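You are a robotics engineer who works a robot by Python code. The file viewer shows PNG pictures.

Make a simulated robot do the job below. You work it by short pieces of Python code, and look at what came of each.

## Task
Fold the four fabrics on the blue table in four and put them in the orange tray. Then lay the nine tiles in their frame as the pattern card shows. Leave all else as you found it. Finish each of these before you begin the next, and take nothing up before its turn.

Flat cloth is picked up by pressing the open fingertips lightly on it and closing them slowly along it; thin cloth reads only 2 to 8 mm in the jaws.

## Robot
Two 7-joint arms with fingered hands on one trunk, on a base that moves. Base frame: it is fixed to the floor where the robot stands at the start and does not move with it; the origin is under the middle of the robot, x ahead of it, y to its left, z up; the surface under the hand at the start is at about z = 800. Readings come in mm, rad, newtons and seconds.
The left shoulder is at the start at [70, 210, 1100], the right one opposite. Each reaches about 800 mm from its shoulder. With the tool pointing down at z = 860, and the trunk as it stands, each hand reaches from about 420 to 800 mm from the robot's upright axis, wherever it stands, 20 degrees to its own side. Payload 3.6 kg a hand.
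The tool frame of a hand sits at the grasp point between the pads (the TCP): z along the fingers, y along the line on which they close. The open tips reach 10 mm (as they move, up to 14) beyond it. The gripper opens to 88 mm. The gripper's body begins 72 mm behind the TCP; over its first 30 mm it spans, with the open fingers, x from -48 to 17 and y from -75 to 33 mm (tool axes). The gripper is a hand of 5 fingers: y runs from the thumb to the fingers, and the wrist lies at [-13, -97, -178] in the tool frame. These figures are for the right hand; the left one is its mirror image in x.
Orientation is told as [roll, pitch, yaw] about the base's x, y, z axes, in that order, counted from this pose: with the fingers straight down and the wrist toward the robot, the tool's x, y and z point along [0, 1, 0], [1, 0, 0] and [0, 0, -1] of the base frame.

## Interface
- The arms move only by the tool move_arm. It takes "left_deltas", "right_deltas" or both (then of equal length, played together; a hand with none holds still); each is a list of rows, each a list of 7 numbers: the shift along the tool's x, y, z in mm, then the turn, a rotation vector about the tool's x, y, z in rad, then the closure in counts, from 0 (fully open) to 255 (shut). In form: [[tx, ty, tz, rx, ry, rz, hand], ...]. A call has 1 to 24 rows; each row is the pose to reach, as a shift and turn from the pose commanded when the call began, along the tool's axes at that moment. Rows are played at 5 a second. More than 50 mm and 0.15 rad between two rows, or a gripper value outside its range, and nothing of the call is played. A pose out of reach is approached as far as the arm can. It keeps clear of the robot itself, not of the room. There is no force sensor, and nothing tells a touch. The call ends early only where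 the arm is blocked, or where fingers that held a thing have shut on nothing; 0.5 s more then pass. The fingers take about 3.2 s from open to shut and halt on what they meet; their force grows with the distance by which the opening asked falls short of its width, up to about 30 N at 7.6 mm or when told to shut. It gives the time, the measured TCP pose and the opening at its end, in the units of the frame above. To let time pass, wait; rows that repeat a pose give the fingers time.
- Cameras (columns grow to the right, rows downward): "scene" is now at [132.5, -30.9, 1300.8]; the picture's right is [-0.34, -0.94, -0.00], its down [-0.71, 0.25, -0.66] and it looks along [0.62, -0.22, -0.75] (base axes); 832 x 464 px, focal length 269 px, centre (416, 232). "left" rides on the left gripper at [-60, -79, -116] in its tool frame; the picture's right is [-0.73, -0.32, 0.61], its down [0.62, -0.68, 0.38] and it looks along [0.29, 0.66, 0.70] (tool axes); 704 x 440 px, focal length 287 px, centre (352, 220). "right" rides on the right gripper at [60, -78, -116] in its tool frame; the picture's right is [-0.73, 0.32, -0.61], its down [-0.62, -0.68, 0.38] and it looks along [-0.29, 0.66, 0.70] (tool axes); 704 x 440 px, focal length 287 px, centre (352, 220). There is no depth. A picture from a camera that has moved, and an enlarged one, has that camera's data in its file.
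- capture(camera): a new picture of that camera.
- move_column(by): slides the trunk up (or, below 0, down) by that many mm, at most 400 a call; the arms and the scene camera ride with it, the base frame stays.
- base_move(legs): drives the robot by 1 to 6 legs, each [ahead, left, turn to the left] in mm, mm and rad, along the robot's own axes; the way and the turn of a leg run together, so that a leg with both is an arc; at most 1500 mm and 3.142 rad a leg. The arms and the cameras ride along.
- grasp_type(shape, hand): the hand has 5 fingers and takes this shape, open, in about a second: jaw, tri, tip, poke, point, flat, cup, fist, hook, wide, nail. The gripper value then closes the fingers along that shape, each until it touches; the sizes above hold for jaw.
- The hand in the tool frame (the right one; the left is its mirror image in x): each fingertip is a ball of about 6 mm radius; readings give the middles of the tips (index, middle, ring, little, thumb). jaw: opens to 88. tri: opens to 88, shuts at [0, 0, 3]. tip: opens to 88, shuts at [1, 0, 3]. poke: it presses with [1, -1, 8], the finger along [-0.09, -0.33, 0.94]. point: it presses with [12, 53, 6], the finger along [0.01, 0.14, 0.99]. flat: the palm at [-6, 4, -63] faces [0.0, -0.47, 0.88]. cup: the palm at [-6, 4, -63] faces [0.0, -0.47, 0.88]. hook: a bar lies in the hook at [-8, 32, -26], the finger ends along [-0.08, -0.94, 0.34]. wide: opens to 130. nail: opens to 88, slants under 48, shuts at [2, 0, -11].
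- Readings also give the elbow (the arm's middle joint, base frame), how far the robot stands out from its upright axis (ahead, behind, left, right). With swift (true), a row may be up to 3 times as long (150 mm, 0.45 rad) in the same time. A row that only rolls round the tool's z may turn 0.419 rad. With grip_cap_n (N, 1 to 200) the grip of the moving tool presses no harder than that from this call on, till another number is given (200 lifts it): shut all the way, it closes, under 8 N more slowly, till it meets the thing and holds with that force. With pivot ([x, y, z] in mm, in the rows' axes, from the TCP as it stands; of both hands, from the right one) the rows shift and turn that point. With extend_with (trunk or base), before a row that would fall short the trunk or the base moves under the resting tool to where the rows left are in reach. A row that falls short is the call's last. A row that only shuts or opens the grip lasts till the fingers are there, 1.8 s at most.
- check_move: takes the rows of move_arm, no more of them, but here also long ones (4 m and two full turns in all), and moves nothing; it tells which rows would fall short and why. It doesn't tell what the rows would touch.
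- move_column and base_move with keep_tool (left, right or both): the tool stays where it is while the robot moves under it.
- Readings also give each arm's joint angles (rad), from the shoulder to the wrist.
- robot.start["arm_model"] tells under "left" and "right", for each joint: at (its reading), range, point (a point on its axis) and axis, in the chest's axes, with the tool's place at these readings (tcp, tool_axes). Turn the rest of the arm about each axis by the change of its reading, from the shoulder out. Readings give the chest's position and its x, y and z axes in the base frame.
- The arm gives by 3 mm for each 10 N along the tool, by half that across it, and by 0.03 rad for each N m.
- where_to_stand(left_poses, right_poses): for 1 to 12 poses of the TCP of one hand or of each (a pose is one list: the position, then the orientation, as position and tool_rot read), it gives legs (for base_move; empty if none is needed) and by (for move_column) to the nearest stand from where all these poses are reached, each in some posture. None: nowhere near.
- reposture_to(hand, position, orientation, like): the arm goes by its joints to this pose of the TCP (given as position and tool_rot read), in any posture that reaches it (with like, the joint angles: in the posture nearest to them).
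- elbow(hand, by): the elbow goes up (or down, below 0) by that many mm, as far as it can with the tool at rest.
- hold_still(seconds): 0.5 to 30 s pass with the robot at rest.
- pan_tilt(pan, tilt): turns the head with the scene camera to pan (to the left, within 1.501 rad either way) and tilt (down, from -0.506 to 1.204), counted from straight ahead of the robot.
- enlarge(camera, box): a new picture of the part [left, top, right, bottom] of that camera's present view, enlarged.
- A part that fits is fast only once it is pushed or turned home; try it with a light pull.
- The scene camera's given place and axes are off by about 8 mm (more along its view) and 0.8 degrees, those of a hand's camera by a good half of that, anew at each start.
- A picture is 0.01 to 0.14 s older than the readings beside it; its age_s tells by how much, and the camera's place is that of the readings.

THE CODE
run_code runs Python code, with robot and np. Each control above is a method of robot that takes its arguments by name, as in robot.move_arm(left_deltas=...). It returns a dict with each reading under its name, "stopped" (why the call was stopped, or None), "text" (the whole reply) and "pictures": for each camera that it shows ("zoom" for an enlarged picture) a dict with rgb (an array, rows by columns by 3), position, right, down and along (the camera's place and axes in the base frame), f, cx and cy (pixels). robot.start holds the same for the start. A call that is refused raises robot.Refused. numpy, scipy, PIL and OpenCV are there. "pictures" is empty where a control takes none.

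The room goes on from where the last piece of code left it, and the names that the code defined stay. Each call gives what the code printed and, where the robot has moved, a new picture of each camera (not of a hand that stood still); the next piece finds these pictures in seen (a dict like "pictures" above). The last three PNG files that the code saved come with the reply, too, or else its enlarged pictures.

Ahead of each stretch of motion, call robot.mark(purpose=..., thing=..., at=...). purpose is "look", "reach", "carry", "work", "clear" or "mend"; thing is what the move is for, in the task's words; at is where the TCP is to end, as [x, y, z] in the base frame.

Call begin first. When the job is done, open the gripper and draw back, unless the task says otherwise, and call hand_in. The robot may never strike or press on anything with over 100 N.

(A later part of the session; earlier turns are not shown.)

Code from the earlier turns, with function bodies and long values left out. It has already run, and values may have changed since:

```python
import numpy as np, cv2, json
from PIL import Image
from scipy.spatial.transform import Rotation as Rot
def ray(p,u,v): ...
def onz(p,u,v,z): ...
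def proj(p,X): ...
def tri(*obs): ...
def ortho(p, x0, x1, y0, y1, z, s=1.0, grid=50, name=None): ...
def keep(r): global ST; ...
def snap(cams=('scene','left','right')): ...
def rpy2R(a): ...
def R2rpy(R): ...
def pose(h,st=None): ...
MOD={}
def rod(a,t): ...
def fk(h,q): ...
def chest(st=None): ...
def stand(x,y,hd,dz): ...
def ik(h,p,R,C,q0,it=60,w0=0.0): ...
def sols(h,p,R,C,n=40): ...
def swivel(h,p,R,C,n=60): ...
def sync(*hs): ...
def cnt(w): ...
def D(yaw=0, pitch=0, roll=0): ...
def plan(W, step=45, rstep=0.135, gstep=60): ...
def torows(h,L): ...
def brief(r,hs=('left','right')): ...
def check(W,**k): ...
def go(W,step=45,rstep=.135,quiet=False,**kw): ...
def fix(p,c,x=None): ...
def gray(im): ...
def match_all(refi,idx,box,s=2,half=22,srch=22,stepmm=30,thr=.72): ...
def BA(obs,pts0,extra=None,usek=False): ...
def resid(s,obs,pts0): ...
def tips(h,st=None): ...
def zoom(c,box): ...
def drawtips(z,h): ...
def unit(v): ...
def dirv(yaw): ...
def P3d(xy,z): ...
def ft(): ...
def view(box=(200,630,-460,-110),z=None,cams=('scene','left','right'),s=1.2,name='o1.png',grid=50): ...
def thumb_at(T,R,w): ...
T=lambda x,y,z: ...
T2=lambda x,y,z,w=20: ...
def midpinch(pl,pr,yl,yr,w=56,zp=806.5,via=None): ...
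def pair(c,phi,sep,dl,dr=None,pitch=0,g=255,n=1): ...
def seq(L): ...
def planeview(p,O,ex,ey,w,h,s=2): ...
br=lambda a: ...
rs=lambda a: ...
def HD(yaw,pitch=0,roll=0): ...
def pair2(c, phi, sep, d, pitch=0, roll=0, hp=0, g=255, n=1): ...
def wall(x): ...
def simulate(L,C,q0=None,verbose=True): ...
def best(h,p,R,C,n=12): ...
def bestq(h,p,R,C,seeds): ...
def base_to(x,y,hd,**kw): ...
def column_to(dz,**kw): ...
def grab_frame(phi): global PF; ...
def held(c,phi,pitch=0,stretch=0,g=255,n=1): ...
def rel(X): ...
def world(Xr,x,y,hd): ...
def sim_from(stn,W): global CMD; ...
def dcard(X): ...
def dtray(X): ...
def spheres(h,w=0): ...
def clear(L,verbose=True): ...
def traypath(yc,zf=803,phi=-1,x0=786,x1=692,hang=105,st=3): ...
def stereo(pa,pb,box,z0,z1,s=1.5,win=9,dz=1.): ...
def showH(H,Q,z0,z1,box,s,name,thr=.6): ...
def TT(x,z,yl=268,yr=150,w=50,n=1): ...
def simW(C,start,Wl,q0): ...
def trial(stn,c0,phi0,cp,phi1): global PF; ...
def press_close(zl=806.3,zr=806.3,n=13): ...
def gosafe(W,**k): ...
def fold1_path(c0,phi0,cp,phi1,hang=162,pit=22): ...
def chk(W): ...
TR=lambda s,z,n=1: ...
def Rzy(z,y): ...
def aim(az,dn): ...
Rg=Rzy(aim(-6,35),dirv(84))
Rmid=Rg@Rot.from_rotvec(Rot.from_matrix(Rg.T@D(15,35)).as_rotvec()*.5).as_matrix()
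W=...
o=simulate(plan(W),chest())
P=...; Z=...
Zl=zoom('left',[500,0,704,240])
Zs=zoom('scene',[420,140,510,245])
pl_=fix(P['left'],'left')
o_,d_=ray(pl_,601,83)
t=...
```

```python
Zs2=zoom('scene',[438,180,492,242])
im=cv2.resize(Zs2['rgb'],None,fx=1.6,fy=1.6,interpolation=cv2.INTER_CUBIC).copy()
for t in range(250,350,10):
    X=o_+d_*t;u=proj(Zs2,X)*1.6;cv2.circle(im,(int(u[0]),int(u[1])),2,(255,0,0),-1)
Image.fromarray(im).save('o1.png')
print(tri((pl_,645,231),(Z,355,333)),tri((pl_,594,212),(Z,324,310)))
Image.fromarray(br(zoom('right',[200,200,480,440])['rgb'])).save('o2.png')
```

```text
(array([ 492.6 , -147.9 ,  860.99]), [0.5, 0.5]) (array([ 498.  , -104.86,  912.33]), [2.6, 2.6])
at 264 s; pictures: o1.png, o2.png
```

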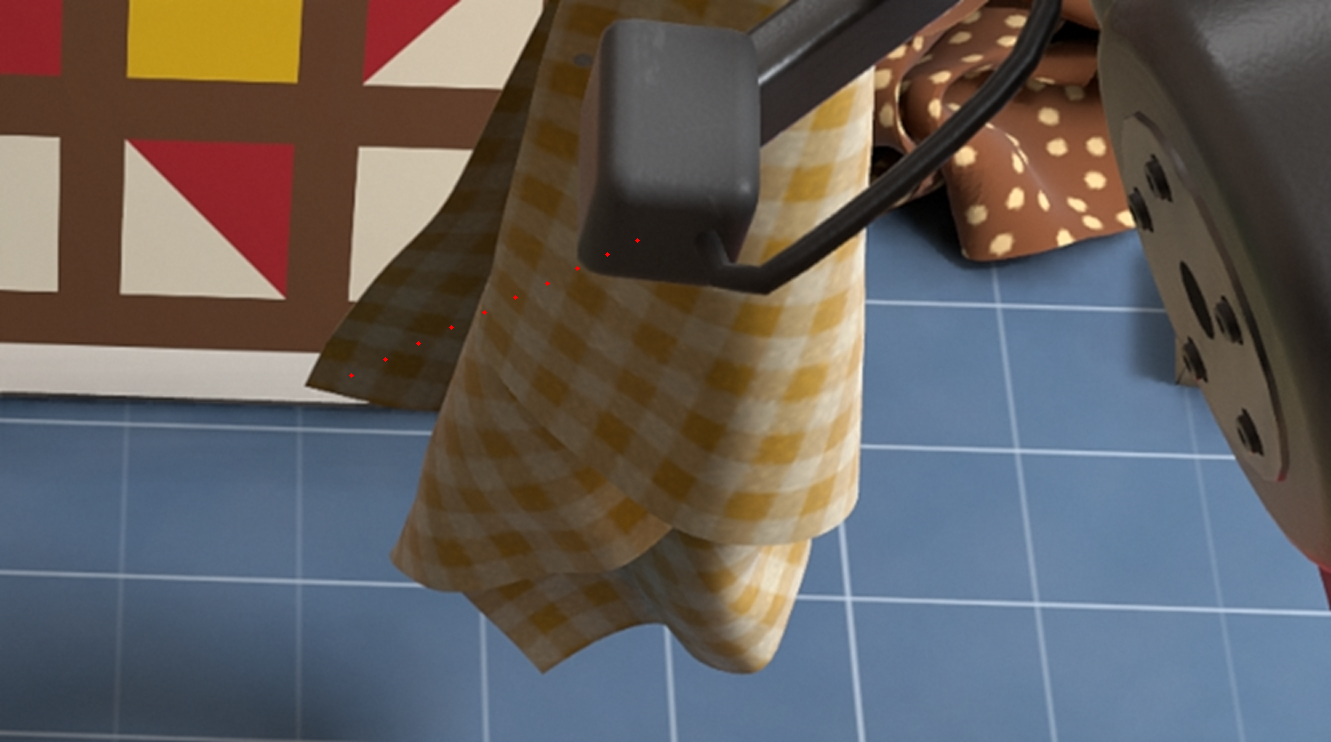

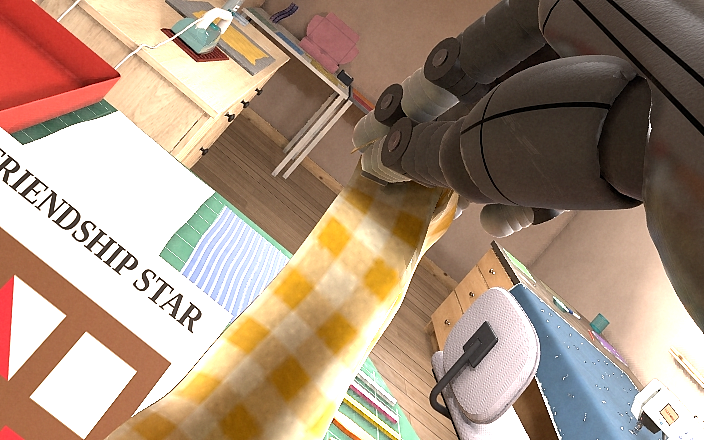

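```python
Rr2=Rzy([0.25,1,-.25],[1,-.25,0]);Rl2=Rzy([0.15,-1,-.35],[1,.15,0])
W={'right':[([495,-135,1250],Rr2,255)],'left':[([460,45,1030],Rl2,cnt(60))]}
t=chk(W);print(t);cl=clear(plan(W));o=simulate(plan(W),chest())
if 'short' not in t and o['left']['wall']>20:
    gosafe(W,step=35,rstep=.1);robot.hold_still(seconds=1.0);P=snap();Z=zoom('scene',[380,110,540,260])
```

```text
every row is in reach
{'right': {'card': 292, 'tray': 443, 'wall': 571}, 'left': {'card': 203, 'tray': 191, 'wall': 229}, 'hands': 225}
right err 0.0 margin 0.11 wall 612 q [ 0.19  0.01  0.16  2.19  0.85 -1.25  0.85] elbow end [ 140. -243. 1089.]
left err 0.0 margin 0.38 wall 50 q [ 0.18  0.74 -0.79  1.79  0.87 -0.09  1.14] elbow end [ 116.  376. 1151.]
["left joints allow a turn about the tool's z of: [1.745, -2.967]", "right joints allow a turn about the tool's z of: [2.793, -2.443]"]
 right p=[ 494.8 -135.3 1250. ] err=[-0.2 -0.3  0. ] rerr=[-0.25  0.24  0.18] w=0.0 elb=[130.0, -311.0, 1095.0] q=[ 0.16  0.24  0.03  2.2   0.89 -1.06  1.03]
 left p=[ 459.9   45.4 1029.4] err=[-0.1  0.4 -0.6] rerr=[ 0.01 -0.2   0.12] w=60.5 elb=[115.0, 376.0, 1153.0] q=[ 0.18  0.75 -0.79  1.79  0.87 -0.07  1.14]
 t 268.0 chest [-14.6, -27.5, 1384.6] stands [540.0, 270.0, 480.0, 340.0] stopped: None
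at 269 s; pictures: scene, right, left, 430_zoom.png
```

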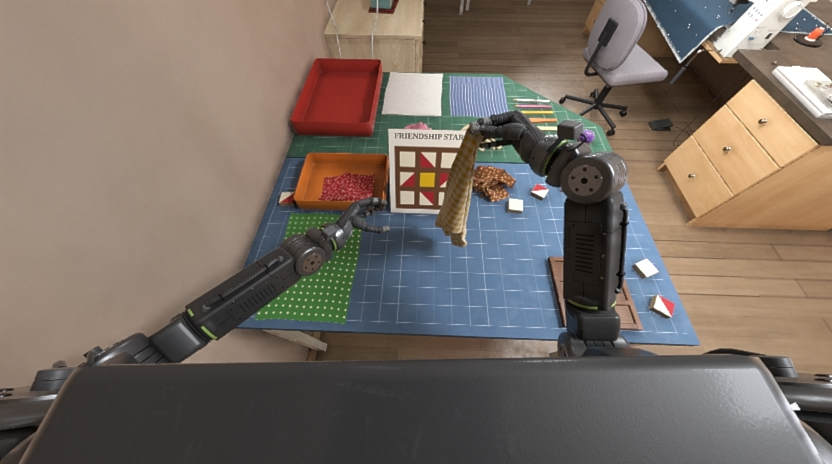

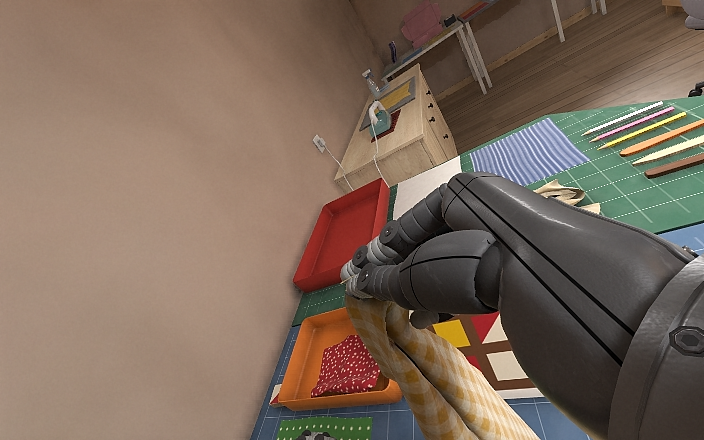

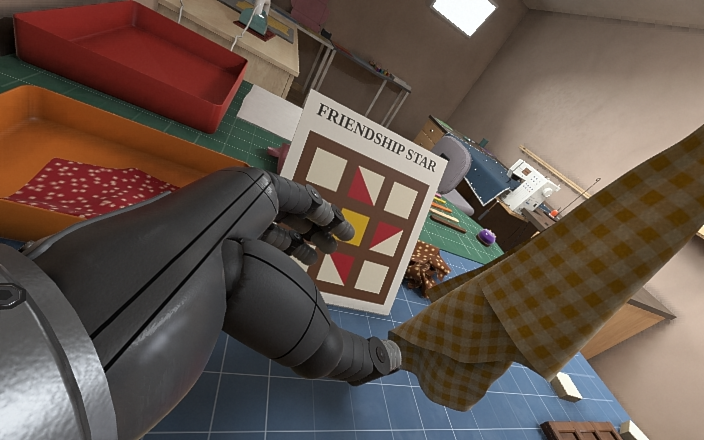

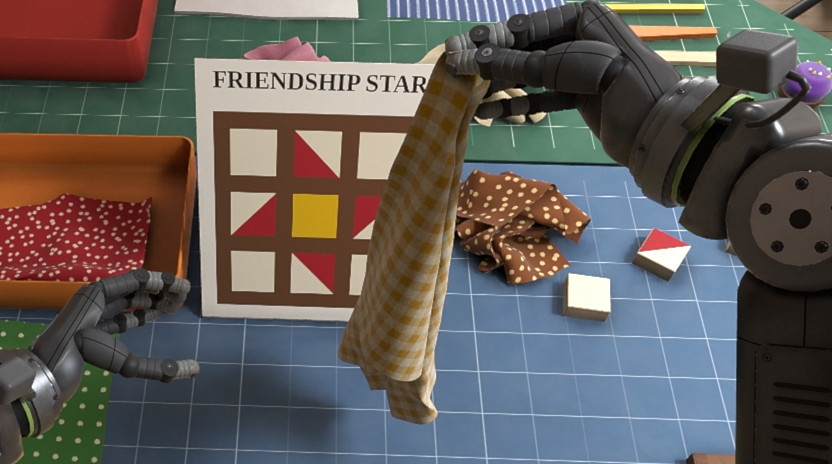

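```python
import inspect
P=snap(['scene','left','right'])
from PIL import Image
for k in P:
    Image.fromarray(P[k]['rgb']).save(f'{k}.png')
print(pose('left'),pose('right'))
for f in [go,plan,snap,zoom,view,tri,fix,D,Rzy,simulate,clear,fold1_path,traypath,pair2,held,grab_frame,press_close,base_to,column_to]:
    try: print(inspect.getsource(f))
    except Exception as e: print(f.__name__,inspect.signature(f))
```

```text
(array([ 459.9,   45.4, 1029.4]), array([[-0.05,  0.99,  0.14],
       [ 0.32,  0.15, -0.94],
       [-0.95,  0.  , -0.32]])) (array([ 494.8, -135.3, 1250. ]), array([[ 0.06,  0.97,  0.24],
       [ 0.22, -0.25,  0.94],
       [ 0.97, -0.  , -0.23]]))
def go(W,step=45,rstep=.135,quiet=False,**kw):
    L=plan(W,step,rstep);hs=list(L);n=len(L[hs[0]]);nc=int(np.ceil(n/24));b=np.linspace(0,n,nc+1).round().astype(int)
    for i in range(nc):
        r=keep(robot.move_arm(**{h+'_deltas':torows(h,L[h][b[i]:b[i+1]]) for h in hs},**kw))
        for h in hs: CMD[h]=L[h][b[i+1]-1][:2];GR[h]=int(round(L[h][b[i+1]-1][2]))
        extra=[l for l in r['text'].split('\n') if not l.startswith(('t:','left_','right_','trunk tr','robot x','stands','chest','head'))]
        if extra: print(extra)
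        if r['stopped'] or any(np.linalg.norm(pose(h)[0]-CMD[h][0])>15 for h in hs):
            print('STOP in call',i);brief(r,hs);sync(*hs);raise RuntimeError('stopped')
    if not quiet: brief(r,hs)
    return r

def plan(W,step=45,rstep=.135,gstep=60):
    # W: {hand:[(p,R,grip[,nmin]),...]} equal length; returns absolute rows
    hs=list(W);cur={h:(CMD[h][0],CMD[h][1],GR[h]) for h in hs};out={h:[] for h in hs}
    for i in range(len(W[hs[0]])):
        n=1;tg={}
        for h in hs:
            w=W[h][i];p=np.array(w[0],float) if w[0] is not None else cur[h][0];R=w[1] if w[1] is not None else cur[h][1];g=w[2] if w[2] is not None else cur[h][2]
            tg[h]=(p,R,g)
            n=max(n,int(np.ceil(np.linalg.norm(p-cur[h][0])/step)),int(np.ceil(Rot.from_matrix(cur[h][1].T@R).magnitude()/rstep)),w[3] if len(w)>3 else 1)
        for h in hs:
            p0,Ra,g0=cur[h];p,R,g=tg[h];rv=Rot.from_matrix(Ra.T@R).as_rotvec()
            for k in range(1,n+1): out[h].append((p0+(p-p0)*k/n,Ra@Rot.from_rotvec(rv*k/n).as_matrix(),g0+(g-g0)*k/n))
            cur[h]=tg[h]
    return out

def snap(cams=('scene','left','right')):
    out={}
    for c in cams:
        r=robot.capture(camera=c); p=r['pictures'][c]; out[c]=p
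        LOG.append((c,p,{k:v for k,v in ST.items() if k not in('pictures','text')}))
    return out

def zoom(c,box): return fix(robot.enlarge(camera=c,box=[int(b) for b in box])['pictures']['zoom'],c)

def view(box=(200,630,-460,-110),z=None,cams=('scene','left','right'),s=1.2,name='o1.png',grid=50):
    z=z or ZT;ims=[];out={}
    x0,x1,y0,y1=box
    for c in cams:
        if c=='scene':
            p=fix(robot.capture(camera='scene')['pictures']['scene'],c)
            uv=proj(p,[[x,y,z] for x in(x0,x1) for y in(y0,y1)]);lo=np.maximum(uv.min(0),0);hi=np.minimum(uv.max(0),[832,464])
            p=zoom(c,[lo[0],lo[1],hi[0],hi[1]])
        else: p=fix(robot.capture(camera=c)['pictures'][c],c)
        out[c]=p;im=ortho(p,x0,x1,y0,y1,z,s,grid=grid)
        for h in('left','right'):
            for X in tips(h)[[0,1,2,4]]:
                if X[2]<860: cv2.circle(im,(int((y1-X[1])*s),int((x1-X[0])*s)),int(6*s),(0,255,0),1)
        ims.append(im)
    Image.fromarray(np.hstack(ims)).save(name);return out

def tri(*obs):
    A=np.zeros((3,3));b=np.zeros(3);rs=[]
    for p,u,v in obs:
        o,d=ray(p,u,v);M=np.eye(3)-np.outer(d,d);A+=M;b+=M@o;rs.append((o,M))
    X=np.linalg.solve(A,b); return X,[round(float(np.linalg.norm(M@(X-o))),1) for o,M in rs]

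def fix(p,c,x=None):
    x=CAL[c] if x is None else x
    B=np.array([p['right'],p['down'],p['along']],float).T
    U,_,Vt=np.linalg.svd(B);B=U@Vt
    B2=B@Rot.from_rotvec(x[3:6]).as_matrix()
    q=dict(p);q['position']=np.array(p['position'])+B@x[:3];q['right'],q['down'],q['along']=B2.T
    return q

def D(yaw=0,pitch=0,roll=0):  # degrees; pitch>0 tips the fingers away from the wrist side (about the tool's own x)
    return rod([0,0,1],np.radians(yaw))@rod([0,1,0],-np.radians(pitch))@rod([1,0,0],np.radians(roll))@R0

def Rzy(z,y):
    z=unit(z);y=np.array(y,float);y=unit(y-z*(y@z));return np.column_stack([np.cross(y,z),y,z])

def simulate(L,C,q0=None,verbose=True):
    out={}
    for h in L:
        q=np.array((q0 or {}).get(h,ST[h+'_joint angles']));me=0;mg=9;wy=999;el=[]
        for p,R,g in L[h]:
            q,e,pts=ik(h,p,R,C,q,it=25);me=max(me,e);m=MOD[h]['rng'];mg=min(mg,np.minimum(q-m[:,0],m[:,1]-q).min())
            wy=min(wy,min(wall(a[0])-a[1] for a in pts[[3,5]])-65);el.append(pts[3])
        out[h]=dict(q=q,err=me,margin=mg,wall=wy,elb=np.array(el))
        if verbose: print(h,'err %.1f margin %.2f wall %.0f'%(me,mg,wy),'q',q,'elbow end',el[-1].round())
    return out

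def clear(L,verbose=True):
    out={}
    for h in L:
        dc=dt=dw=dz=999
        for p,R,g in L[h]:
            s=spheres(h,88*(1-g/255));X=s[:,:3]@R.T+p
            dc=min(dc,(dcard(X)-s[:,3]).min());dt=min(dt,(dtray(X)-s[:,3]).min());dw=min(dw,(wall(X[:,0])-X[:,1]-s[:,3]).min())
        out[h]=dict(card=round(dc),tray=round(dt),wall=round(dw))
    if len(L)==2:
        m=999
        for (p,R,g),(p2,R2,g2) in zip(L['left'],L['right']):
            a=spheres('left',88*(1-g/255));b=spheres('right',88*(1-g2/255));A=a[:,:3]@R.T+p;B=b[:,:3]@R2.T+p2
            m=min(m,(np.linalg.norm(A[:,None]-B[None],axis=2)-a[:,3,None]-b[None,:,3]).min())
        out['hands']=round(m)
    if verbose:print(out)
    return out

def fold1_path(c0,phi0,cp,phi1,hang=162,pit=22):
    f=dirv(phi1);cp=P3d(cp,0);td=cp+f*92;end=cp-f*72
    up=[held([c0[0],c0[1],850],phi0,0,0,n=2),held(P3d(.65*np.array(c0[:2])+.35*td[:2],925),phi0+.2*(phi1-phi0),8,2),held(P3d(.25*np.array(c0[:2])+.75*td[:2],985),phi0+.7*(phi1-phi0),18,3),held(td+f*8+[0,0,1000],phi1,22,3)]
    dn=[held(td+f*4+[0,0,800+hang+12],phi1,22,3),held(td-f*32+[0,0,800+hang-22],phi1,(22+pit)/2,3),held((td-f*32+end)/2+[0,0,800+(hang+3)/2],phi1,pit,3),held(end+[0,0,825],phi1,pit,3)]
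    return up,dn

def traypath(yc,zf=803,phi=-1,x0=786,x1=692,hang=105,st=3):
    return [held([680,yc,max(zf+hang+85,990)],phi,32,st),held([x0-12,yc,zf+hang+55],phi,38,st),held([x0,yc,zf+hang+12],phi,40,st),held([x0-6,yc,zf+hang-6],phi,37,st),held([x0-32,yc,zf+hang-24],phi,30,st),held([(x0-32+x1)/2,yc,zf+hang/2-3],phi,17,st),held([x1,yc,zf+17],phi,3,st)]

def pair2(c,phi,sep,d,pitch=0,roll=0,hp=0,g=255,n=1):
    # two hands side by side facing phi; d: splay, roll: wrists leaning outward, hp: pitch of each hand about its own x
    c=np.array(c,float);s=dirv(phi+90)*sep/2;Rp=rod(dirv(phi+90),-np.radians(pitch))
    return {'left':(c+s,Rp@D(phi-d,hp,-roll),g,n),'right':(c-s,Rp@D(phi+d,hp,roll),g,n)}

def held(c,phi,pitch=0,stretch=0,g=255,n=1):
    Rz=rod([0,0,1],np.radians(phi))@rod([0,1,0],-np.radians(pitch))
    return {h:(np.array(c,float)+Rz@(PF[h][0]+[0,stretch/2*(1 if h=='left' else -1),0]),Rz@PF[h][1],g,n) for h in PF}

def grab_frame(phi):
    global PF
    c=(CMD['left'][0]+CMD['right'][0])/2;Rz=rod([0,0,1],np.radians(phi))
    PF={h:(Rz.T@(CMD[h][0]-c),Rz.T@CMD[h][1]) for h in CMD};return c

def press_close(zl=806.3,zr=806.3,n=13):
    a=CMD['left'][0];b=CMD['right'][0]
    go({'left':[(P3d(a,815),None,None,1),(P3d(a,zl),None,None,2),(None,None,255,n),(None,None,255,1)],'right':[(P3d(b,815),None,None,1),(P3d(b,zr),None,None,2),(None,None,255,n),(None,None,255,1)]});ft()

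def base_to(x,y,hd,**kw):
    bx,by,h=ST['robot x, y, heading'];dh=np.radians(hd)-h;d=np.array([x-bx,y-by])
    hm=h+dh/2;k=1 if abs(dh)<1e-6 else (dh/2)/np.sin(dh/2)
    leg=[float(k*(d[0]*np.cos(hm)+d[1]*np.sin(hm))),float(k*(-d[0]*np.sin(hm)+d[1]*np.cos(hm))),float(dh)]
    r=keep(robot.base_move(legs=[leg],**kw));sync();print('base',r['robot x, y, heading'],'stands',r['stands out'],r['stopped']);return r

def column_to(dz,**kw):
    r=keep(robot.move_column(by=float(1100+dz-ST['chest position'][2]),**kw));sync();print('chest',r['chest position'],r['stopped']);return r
at 269 s; pictures: scene.png, left.png, right.png
```

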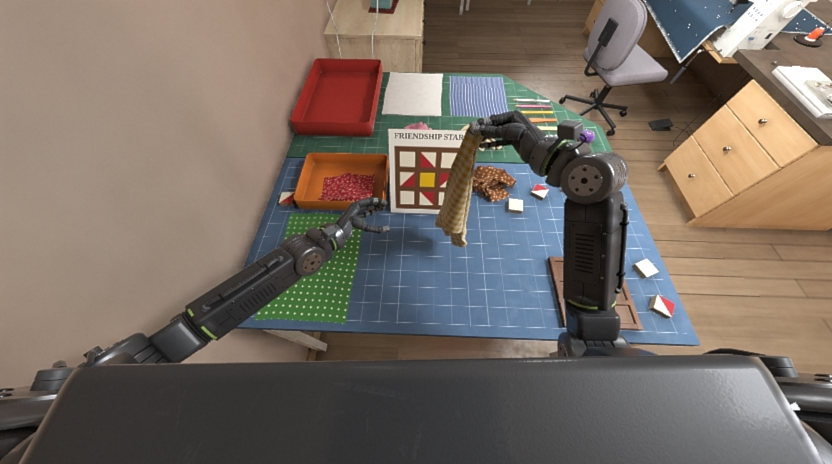

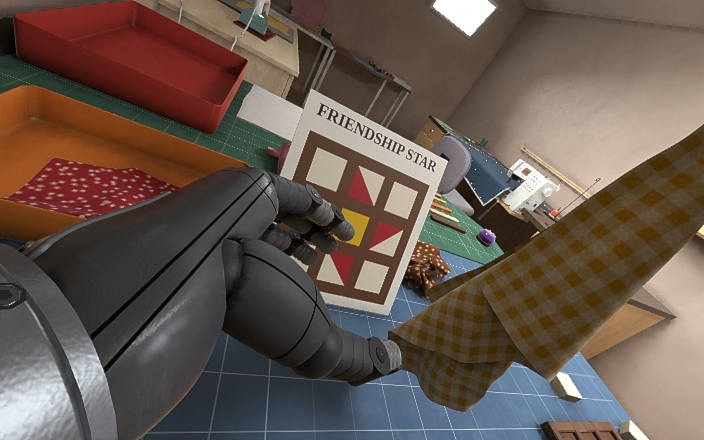

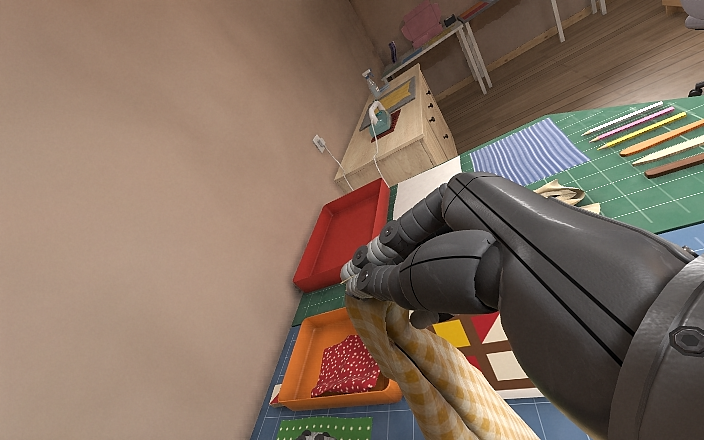

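```python
Zs=zoom('scene',[410,110,510,260]);Zl=zoom('left',[370,200,640,430])
Image.fromarray(Zs['rgb']).save('a.png');Image.fromarray(br(Zl['rgb'])).save('b.png')
print(Zs['rgb'].shape,Zl['rgb'].shape)
```

```text
(464, 832, 3) (440, 704, 3)
at 269 s; pictures: a.png, b.png
```

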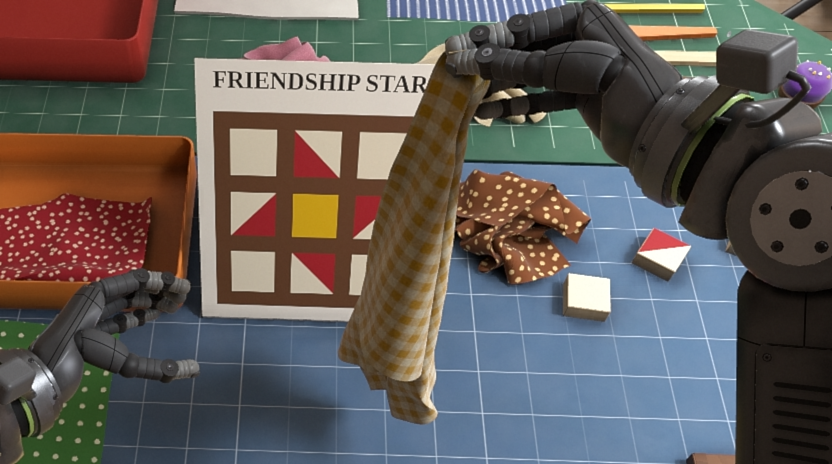

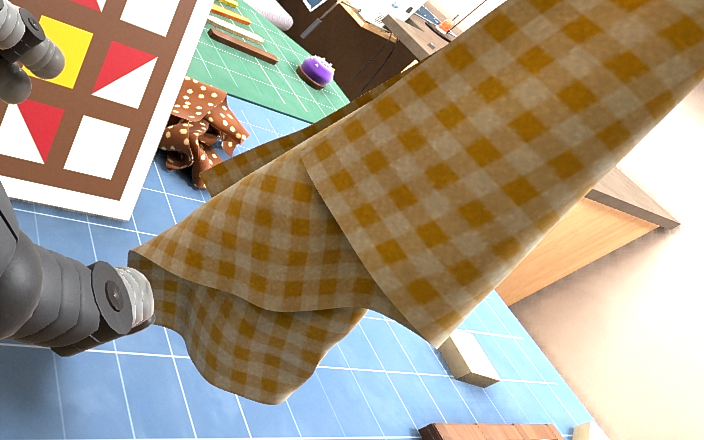

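```python
Zs=zoom('scene',[415,195,495,255]);Zl=zoom('left',[370,240,610,420])
a=Zs['rgb'].copy();b=br(Zl['rgb']).copy()
pts={'S':(300,157),'B':(437,345),'Lc':(203,180),'In':(130,255),'Low':(280,403)}
Zl0=zoom('left',[370,200,640,430])
cols=[(255,0,0),(0,255,0),(0,0,255),(255,0,255),(0,255,255)]
for (k,(u,v)),c in zip(pts.items(),cols):
    o,d=ray(Zl0,u,v)
    for t in range(200,480,10):
        X=o+d*t;uv=proj(Zs,[X])[0]
        cv2.circle(a,(int(uv[0]),int(uv[1])),2 if t%50 else 4,c,-1)
    print(k,[(t,(o+d*t).round()) for t in(250,300,350)])
Image.fromarray(a).save('a.png');Image.fromarray(b).save('b.png')
```

```text
S [(250, array([ 486.,  -76., 1029.])), (300, array([ 509., -116., 1009.])), (350, array([ 532., -156.,  990.]))]
B [(250, array([ 416., -100., 1023.])), (300, array([ 426., -144., 1002.])), (350, array([ 435., -189.,  981.]))]
Lc [(250, array([493., -53., 997.])), (300, array([517., -88., 971.])), (350, array([ 542., -123.,  945.]))]
In [(250, array([476., -32., 962.])), (300, array([498., -63., 929.])), (350, array([519., -94., 896.]))]
Low [(250, array([416., -70., 974.])), (300, array([ 425., -108.,  944.])), (350, array([ 435., -147.,  913.]))]
at 269 s; pictures: a.png, b.png
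```

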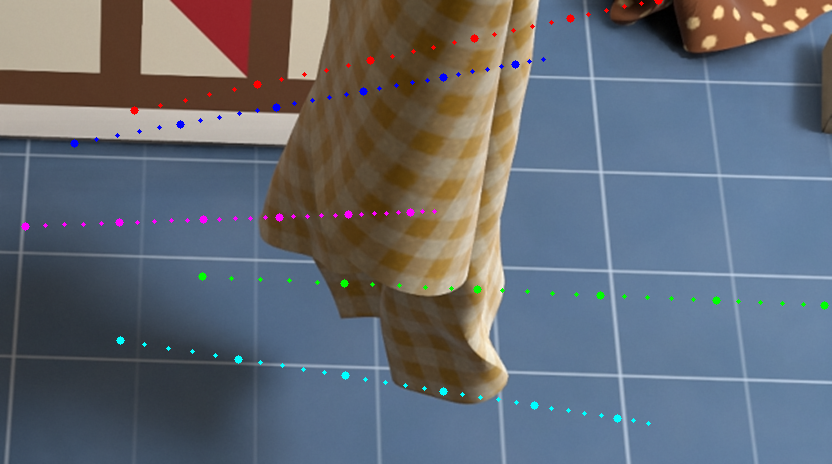

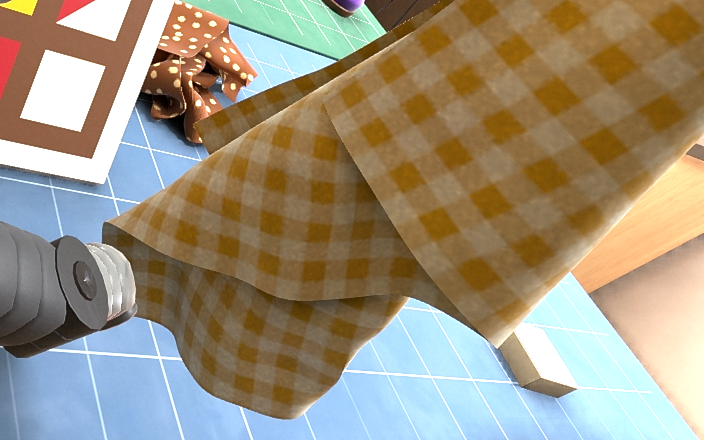

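```python
def side(az,down,hand='left'):
    z=np.array([np.cos(np.radians(az))*np.cos(np.radians(down)),np.sin(np.radians(az))*np.cos(np.radians(down)),-np.sin(np.radians(down))])
    return Rzy(z,dirv(az+90 if hand=='left' else az-90))
W={'right':[((528,-195,1215),None,None,3),((505,-160,1170),None,None,3),((455,-80,1108),None,None,5)],
   'left':[((440,55,1000),side(-75,22),None),((415,60,965),side(-67,24),None),((392,55,935),side(-60,25),None)]}
L=plan(W);simulate(L,chest());clear(L)
```

```text
right err 0.0 margin 0.39 wall 652 q [-0.16  0.1  -0.1   2.04  0.94 -0.71  0.6 ] elbow end [  34. -264. 1079.]
left err 0.0 margin 0.60 wall 68 q [-0.4   0.19 -0.28  1.77  0.37 -0.12  0.98] elbow end [ -38.  235. 1094.]
{'right': {'card': 240, 'tray': 322, 'wall': 554}, 'left': {'card': 206, 'tray': 190, 'wall': 236}, 'hands': 201}
at 269 s; pictures: none, as the robot has not moved
```

```python
robot.mark(purpose='work',thing='yellow fabric',at=[455,-80,1108])
go(W)
P=snap(['scene','left'])
Zs=zoom('scene',[370,150,510,270]);Image.fromarray(Zs['rgb']).save('a.png')
Image.fromarray(br(P['left']['rgb'])).save('b.png')
```

```text
["left joints allow a turn about the tool's z of: [5.061, -0.524]", "right joints allow a turn about the tool's z of: [3.142, -0.175]"]
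 right p=[ 454.7  -80.6 1107.9] err=[-0.3 -0.6 -0.1] rerr=[-0.14  0.01  0.15] w=0.0 elb=[38.0, -297.0, 1083.0] q=[-0.14  0.21 -0.18  2.05  0.9  -0.62  0.73]
 left p=[391.8  54.5 934.5] err=[-0.2 -0.5 -0.5] rerr=[-0.27 -0.2   0.13] w=60.5 elb=[-40.0, 234.0, 1095.0] q=[-0.4   0.19 -0.28  1.77  0.38 -0.1   0.97]
 t 271.9 chest [-16.1, -28.2, 1384.6] stands [500.0, 270.0, 320.0, 330.0] stopped: None
at 272 s; pictures: scene, right, left, a.png, b.png
```

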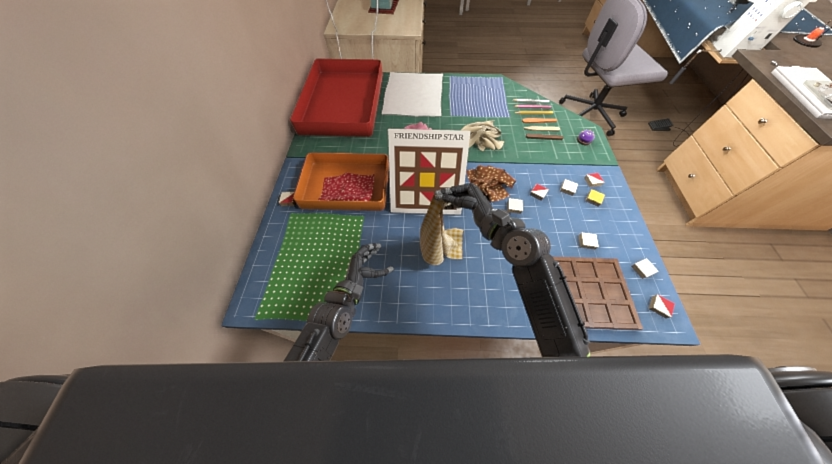

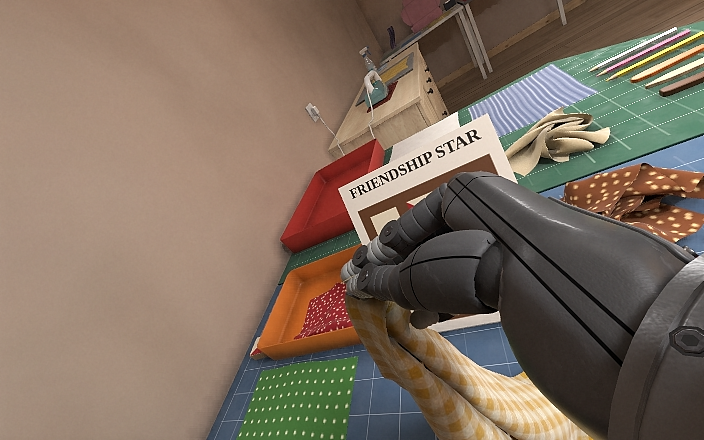

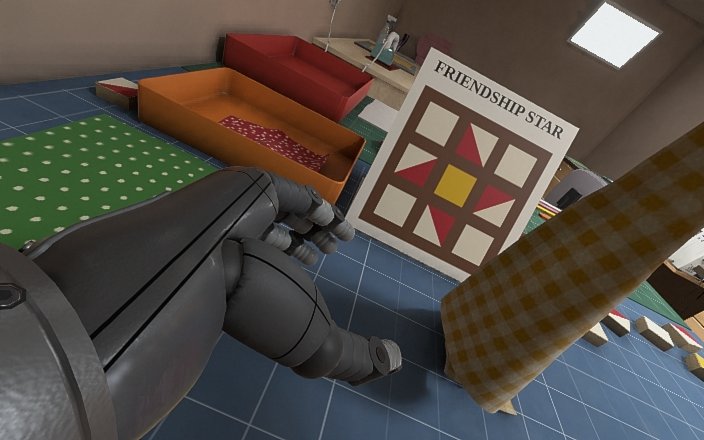

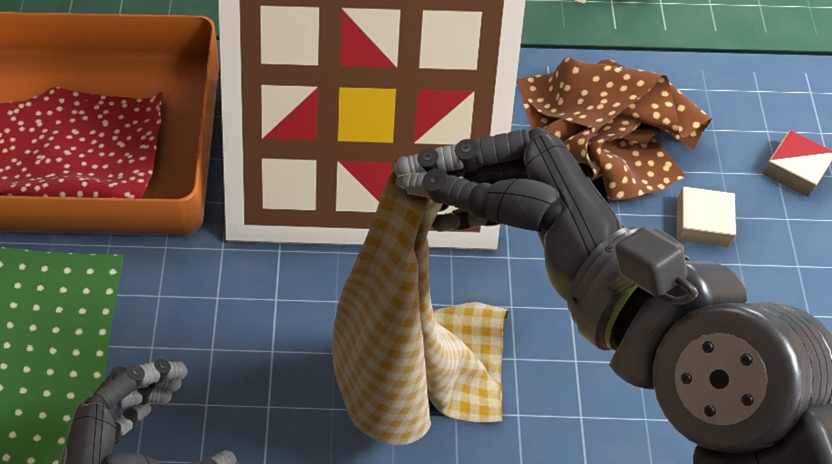

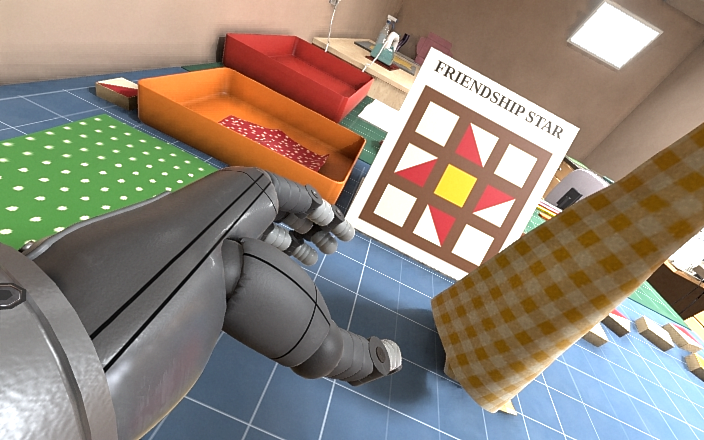

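```python
Zs=zoom('scene',[405,215,480,275]);Zl=zoom('left',[390,270,590,425])
Image.fromarray(Zs['rgb']).save('a.png');Image.fromarray(br(Zl['rgb'])).save('b.png')
```

```text
at 274 s; pictures: a.png, b.png
```

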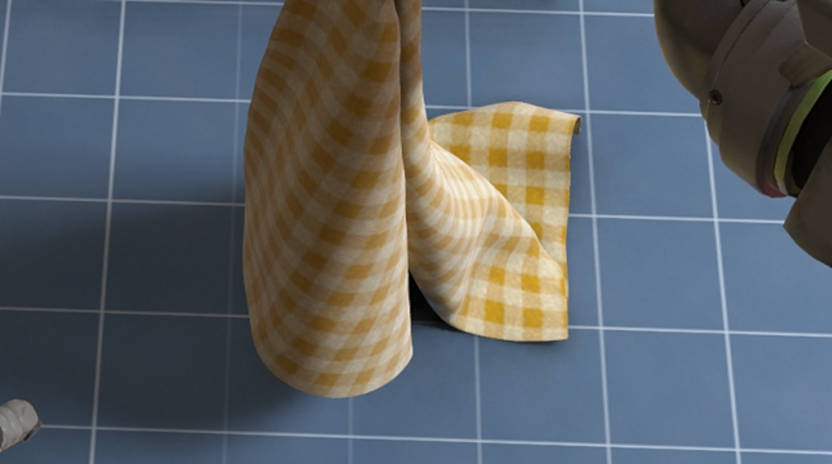

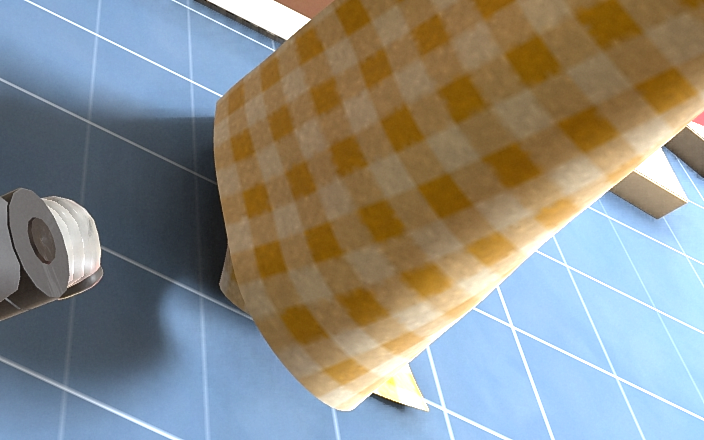

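```python
Zs=zoom('scene',[400,190,480,275]);a=Zs['rgb'].copy()
pts={'S':(218,100),'e1':(215,170),'e2':(232,260),'e3':(275,350),'B':(345,410),'in':(222,288)}
cols=[(255,0,0),(0,255,0),(0,0,255),(255,0,255),(0,255,255),(0,0,0)]
A=pose('right')[0]
for (k,(u,v)),c in zip(pts.items(),cols):
    o,d=ray(Zl,u,v)
    for t in range(200,400,10):
        X=o+d*t;uv=proj(Zs,[X])[0]
        cv2.circle(a,(int(uv[0]),int(uv[1])),2 if t%50 else 4,c,-1)
    print(k,[(t,(o+d*t).round(),round(np.linalg.norm(o+d*t-A))) for t in(220,250,270,300)])
Image.fromarray(a).save('a.png')
```

```text
S [(220, array([430., -19., 911.]), 207), (250, array([450., -33., 894.]), 219), (270, array([463., -43., 882.]), 229), (300, array([483., -57., 864.]), 246)]
e1 [(220, array([418., -23., 902.]), 217), (250, array([436., -38., 883.]), 230), (270, array([448., -48., 870.]), 240), (300, array([466., -63., 851.]), 258)]
e2 [(220, array([401., -31., 894.]), 226), (250, array([417., -47., 874.]), 239), (270, array([428., -58., 861.]), 250), (300, array([444., -73., 841.]), 268)]
e3 [(220, array([386., -42., 891.]), 231), (250, array([400., -59., 871.]), 244), (270, array([409., -71., 857.]), 255), (300, array([423., -88., 837.]), 273)]
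B [(220, array([376., -54., 896.]), 228), (250, array([389., -73., 876.]), 241), (270, array([397., -85., 863.]), 252), (300, array([ 409., -104.,  843.]), 270)]
in [(220, array([396., -31., 890.]), 231), (250, array([412., -47., 869.]), 245), (270, array([422., -57., 855.]), 256), (300, array([437., -73., 835.]), 274)]
at 274 s; pictures: a.png
```

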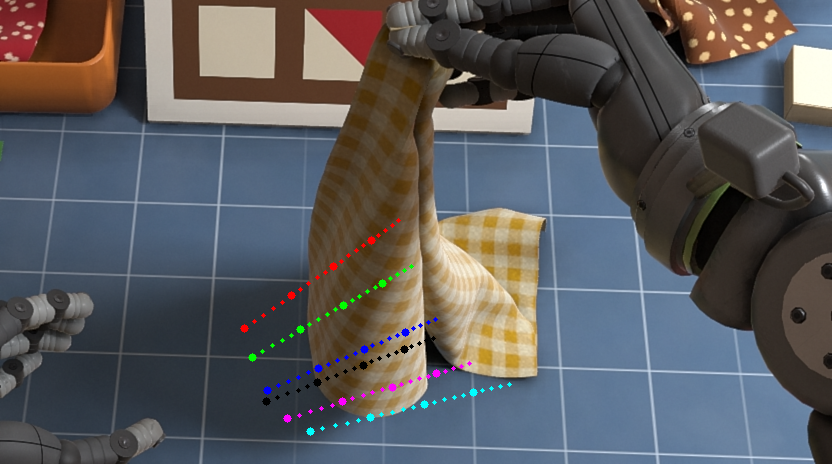

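```python
print(MOD['left']['rng'].round(2).tolist())
C=chest()
for dn in(10,25,40,55,70):
    row=[]
    for az in(-100,-115,-130,-145,-160,-175):
        W={'left':[((455,-45,890),side(az,dn),None)]}
        o=simulate(plan(W),C,verbose=False)['left'];row.append('%3.0f/%.2f/%3.0f'%(o['err'],o['margin'],o['wall']))
    print('L',dn,row)
for dn in(13,30,45,60):
    row=[]
    for az in(76,90,105,120,135,150):
        W={'right':[((455,-80,1108),side(az,dn,'right'),None)]}
        o=simulate(plan(W),C,verbose=False)['right'];row.append('%3.0f/%.2f'%(o['err'],o['margin']))
    print('R',dn,row)
```

```text
[[-1.15, 2.97], [-0.4, 2.57], [-2.57, 2.57], [0.03, 2.51], [-2.86, 2.86], [-1.41, 1.41], [-3.0, 3.0]]
L 10 ['  0/0.59/111', ' 18/0.31/ 94', ' 56/0.03/ 81', '109/0.03/ 72', '165/0.03/ 67', '219/0.03/ 62']
L 25 ['  0/0.71/110', '  0/0.56/ 91', ' 16/0.32/ 80', ' 56/0.05/ 71', '109/0.03/ 66', '161/0.03/ 62']
L 40 ['  0/0.68/121', '  0/0.41/ 93', '  0/0.23/ 79', ' 13/0.17/ 71', ' 50/0.03/ 66', ' 97/0.03/ 63']
L 55 ['  0/0.64/159', '  0/0.67/111', '  0/0.06/ 85', '  0/0.03/ 74', '  2/0.03/ 69', ' 35/0.05/ 65']
L 70 ['  0/0.56/194', '  0/0.64/145', '  0/0.67/105', '  0/0.03/ 81', '  0/0.03/ 71', '  0/0.03/ 66']
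R 13 ['  0/0.48', '  0/0.54', '  0/0.53', '  0/0.25', '  0/0.03', '  7/0.03']
R 30 ['  0/0.36', '  0/0.47', '  0/0.46', '  0/0.28', '  0/0.06', '  0/0.03']
R 45 ['  0/0.20', '  0/0.26', '  0/0.30', '  0/0.25', '  0/0.11', '  0/0.03']
R 60 ['  0/0.03', '  0/0.03', '  0/0.12', '  0/0.16', '  0/0.12', '  0/0.03']
at 274 s; pictures: none, as the robot has not moved
```

```python
W={'right':[((468,-62,1112),side(117,13,'right'),None,8)],
   'left':[((490,70,922),side(-110,27),cnt(60))]}
L=plan(W);simulate(L,chest());clear(L)
robot.mark(purpose='reach',thing='yellow fabric',at=[490,70,922])
go(W)
import time;time.sleep(1.5)
P=snap(['scene','left'])
Zs=zoom('scene',[380,180,480,280]);Image.fromarray(Zs['rgb']).save('a.png')
Image.fromarray(br(P['left']['rgb'])).save('b.png')
```

```text
right err 0.0 margin 0.30 wall 661 q [ 0.36  0.38 -0.37  1.5   1.77 -1.11  0.11] elbow end [ 180. -340. 1124.]
left err 0.0 margin 0.58 wall 55 q [ 0.96  0.52 -1.99  0.86  0.43  0.78  1.95] elbow end [ 275.  313. 1215.]
{'right': {'card': 215, 'tray': 296, 'wall': 535}, 'left': {'card': 117, 'tray': 92, 'wall': 174}, 'hands': 189}
["left joints allow a turn about the tool's z of: [0.349, -0.873]", "right joints allow a turn about the tool's z of: [2.094, -0.873]"]
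 right p=[ 467.5  -62.4 1111.6] err=[-0.5 -0.4 -0.4] rerr=[ 0.06  0.29 -0.19] w=0.0 elb=[176.0, -339.0, 1121.0] q=[ 0.34  0.37 -0.34  1.52  1.75 -1.12  0.12]
 left p=[490.2  70.3 921.2] err=[ 0.2  0.3 -0.8] rerr=[-0.18 -0.2   0.1 ] w=60.5 elb=[270.0, 316.0, 1213.0] q=[ 0.94  0.54 -1.93  0.88  0.38  0.77  1.96]
 t 276.3 chest [-13.6, -27.7, 1384.5] stands [580.0, 270.0, 410.0, 380.0] stopped: None
at 278 s; pictures: scene, right, left, a.png, b.png
```

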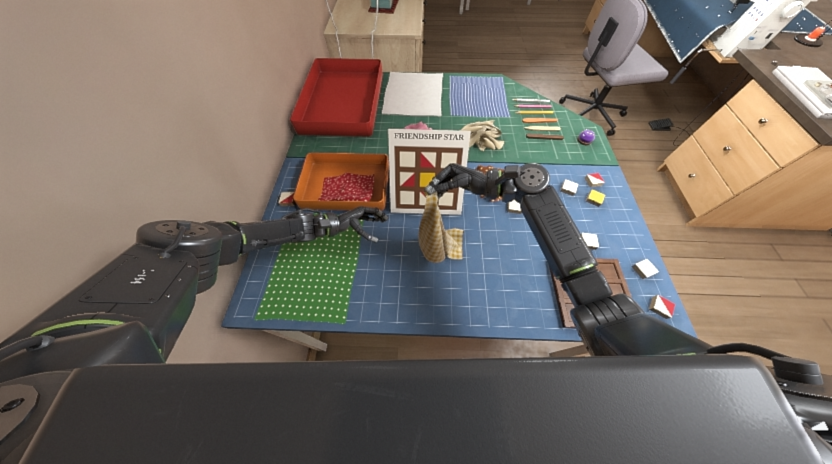

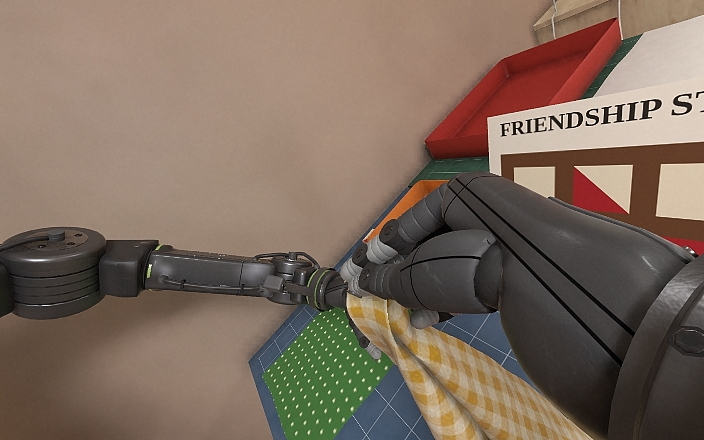

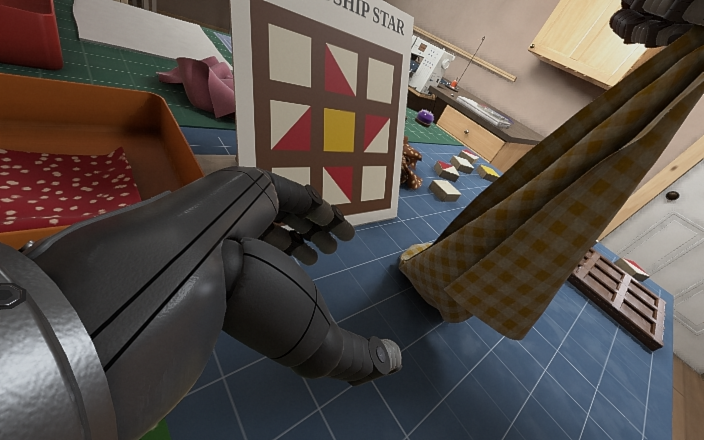

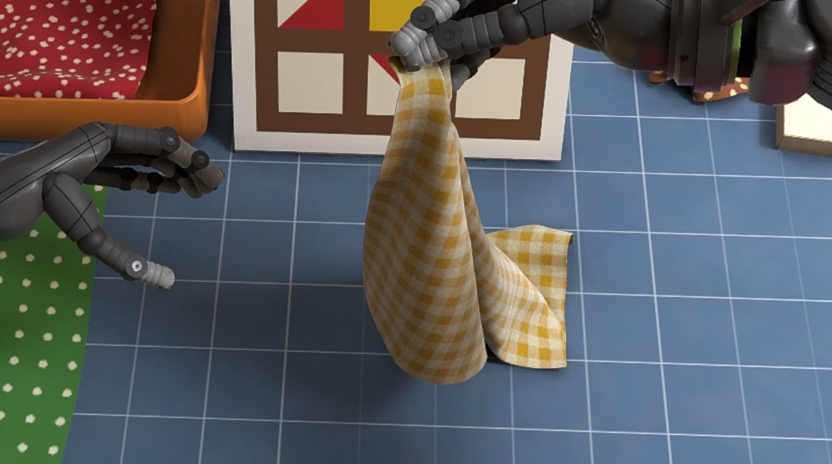

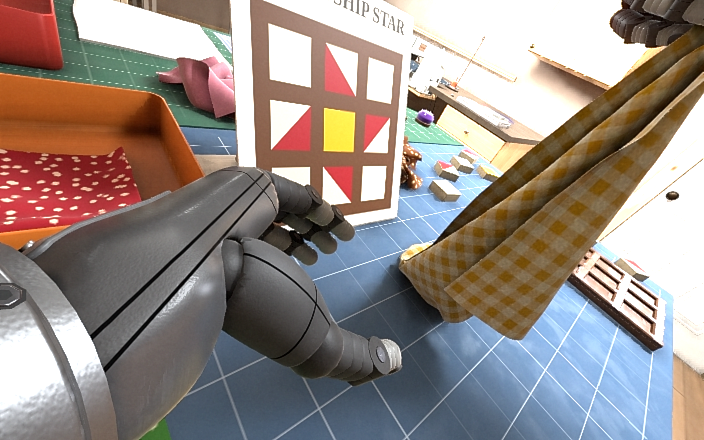

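```python
Zl=zoom('left',[385,225,565,355]);b=br(Zl['rgb']).copy();Image.fromarray(b).save('b.png')
Zs=zoom('scene',[400,200,470,270]);a=Zs['rgb'].copy()
Pl=fix(P['left'],'left')
pts={'S':(445,290),'e1':(470,310),'e2':(495,328),'B':(520,339),'up':(520,222),'up2':(590,163)}
A=pose('right')[0]
for (k,(u,v)),c in zip(pts.items(),cols):
    o,d=ray(Pl,u,v)
    for t in range(200,400,10):
        X=o+d*t;uv=proj(Zs,[X])[0]
        cv2.circle(a,(int(uv[0]),int(uv[1])),2 if t%50 else 4,c,-1)
    print(k,[(t,(o+d*t).round(),round(np.linalg.norm(o+d*t-A))) for t in(230,250,270,290)])
Image.fromarray(a).save('a.png')
```

```text
S [(230, array([466., -18., 897.]), 219), (250, array([468., -35., 885.]), 228), (270, array([470., -51., 874.]), 238), (290, array([472., -67., 862.]), 250)]
e1 [(230, array([445., -21., 899.]), 218), (250, array([445., -37., 887.]), 227), (270, array([445., -54., 876.]), 237), (290, array([446., -70., 864.]), 248)]
e2 [(230, array([427., -23., 902.]), 217), (250, array([425., -39., 891.]), 226), (270, array([424., -56., 880.]), 236), (290, array([423., -72., 869.]), 247)]
B [(230, array([413., -25., 908.]), 214), (250, array([411., -42., 898.]), 222), (270, array([408., -58., 887.]), 232), (290, array([405., -75., 876.]), 244)]
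up [(230, array([465., -50., 960.]), 152), (250, array([467., -69., 954.]), 158), (270, array([468., -88., 948.]), 166), (290, array([ 470., -107.,  942.]), 176)]
up2 [(230, array([ 461.,  -61., 1011.]), 101), (250, array([ 462.,  -81., 1009.]), 105), (270, array([ 464., -101., 1007.]), 111), (290, array([ 465., -121., 1005.]), 121)]
at 278 s; pictures: b.png, a.png
```

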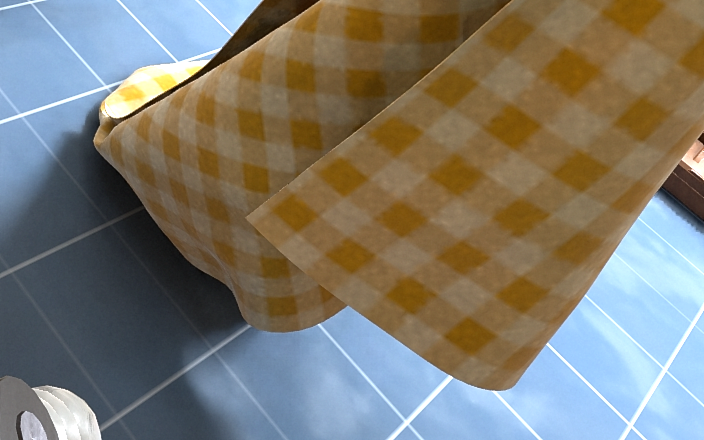

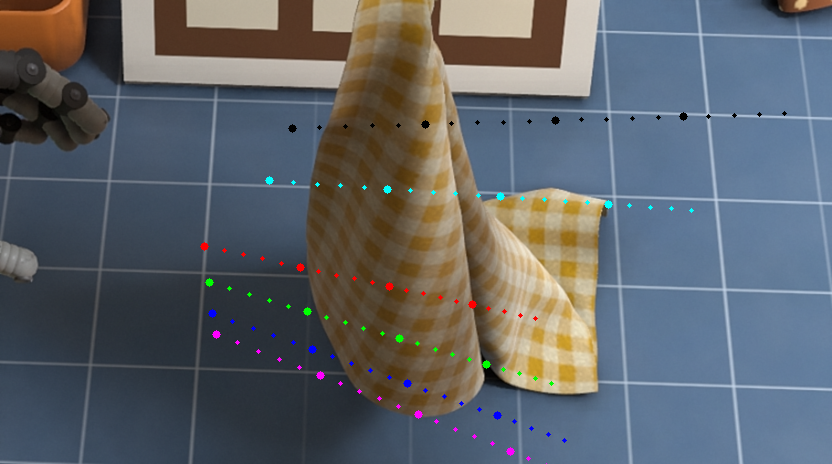

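```python
Rg=side(-128,38)
W={'left':[((485,10,915),side(-122,34),cnt(58)),((462,-41,897),Rg,cnt(58),3)]}
L=plan(W);simulate(L,chest());clear(L)
robot.mark(purpose='reach',thing='yellow fabric',at=[452,-43,895])
go(W)
P1=Pl;Zl1=Zl
Zl=zoom('left',[290,200,510,400]);Image.fromarray(br(Zl['rgb'])).save('b.png')
Zs=zoom('scene',[385,200,465,270]);Image.fromarray(Zs['rgb']).save('a.png')
print(tips('left').round())
```

```text
left err 0.0 margin 0.48 wall 131 q [ 1.01  0.25 -2.09  0.78  0.21  0.69  2.  ] elbow end [ 304.  235. 1211.]
{'left': {'card': 109, 'tray': 90, 'wall': 204}}
["left joints allow a turn about the tool's z of: [0.175, -0.698]"]
 left p=[462.3 -41.4 897.1] err=[ 0.3 -0.4  0.1] rerr=[-0.26 -0.08  0.31] w=58.0 elb=[301.0, 236.0, 1211.1] q=[ 1.01  0.26 -2.06  0.79  0.19  0.69  1.99]
 t 279.8 chest [-13.4, -28.5, 1384.5] stands [550.0, 270.0, 340.0, 380.0] stopped: None
[[487. -67. 900.]
 [491. -61. 889.]
 [500. -53. 878.]
 [510. -40. 875.]
 [434. -22. 895.]]
at 280 s; pictures: scene, left, b.png, a.png
```

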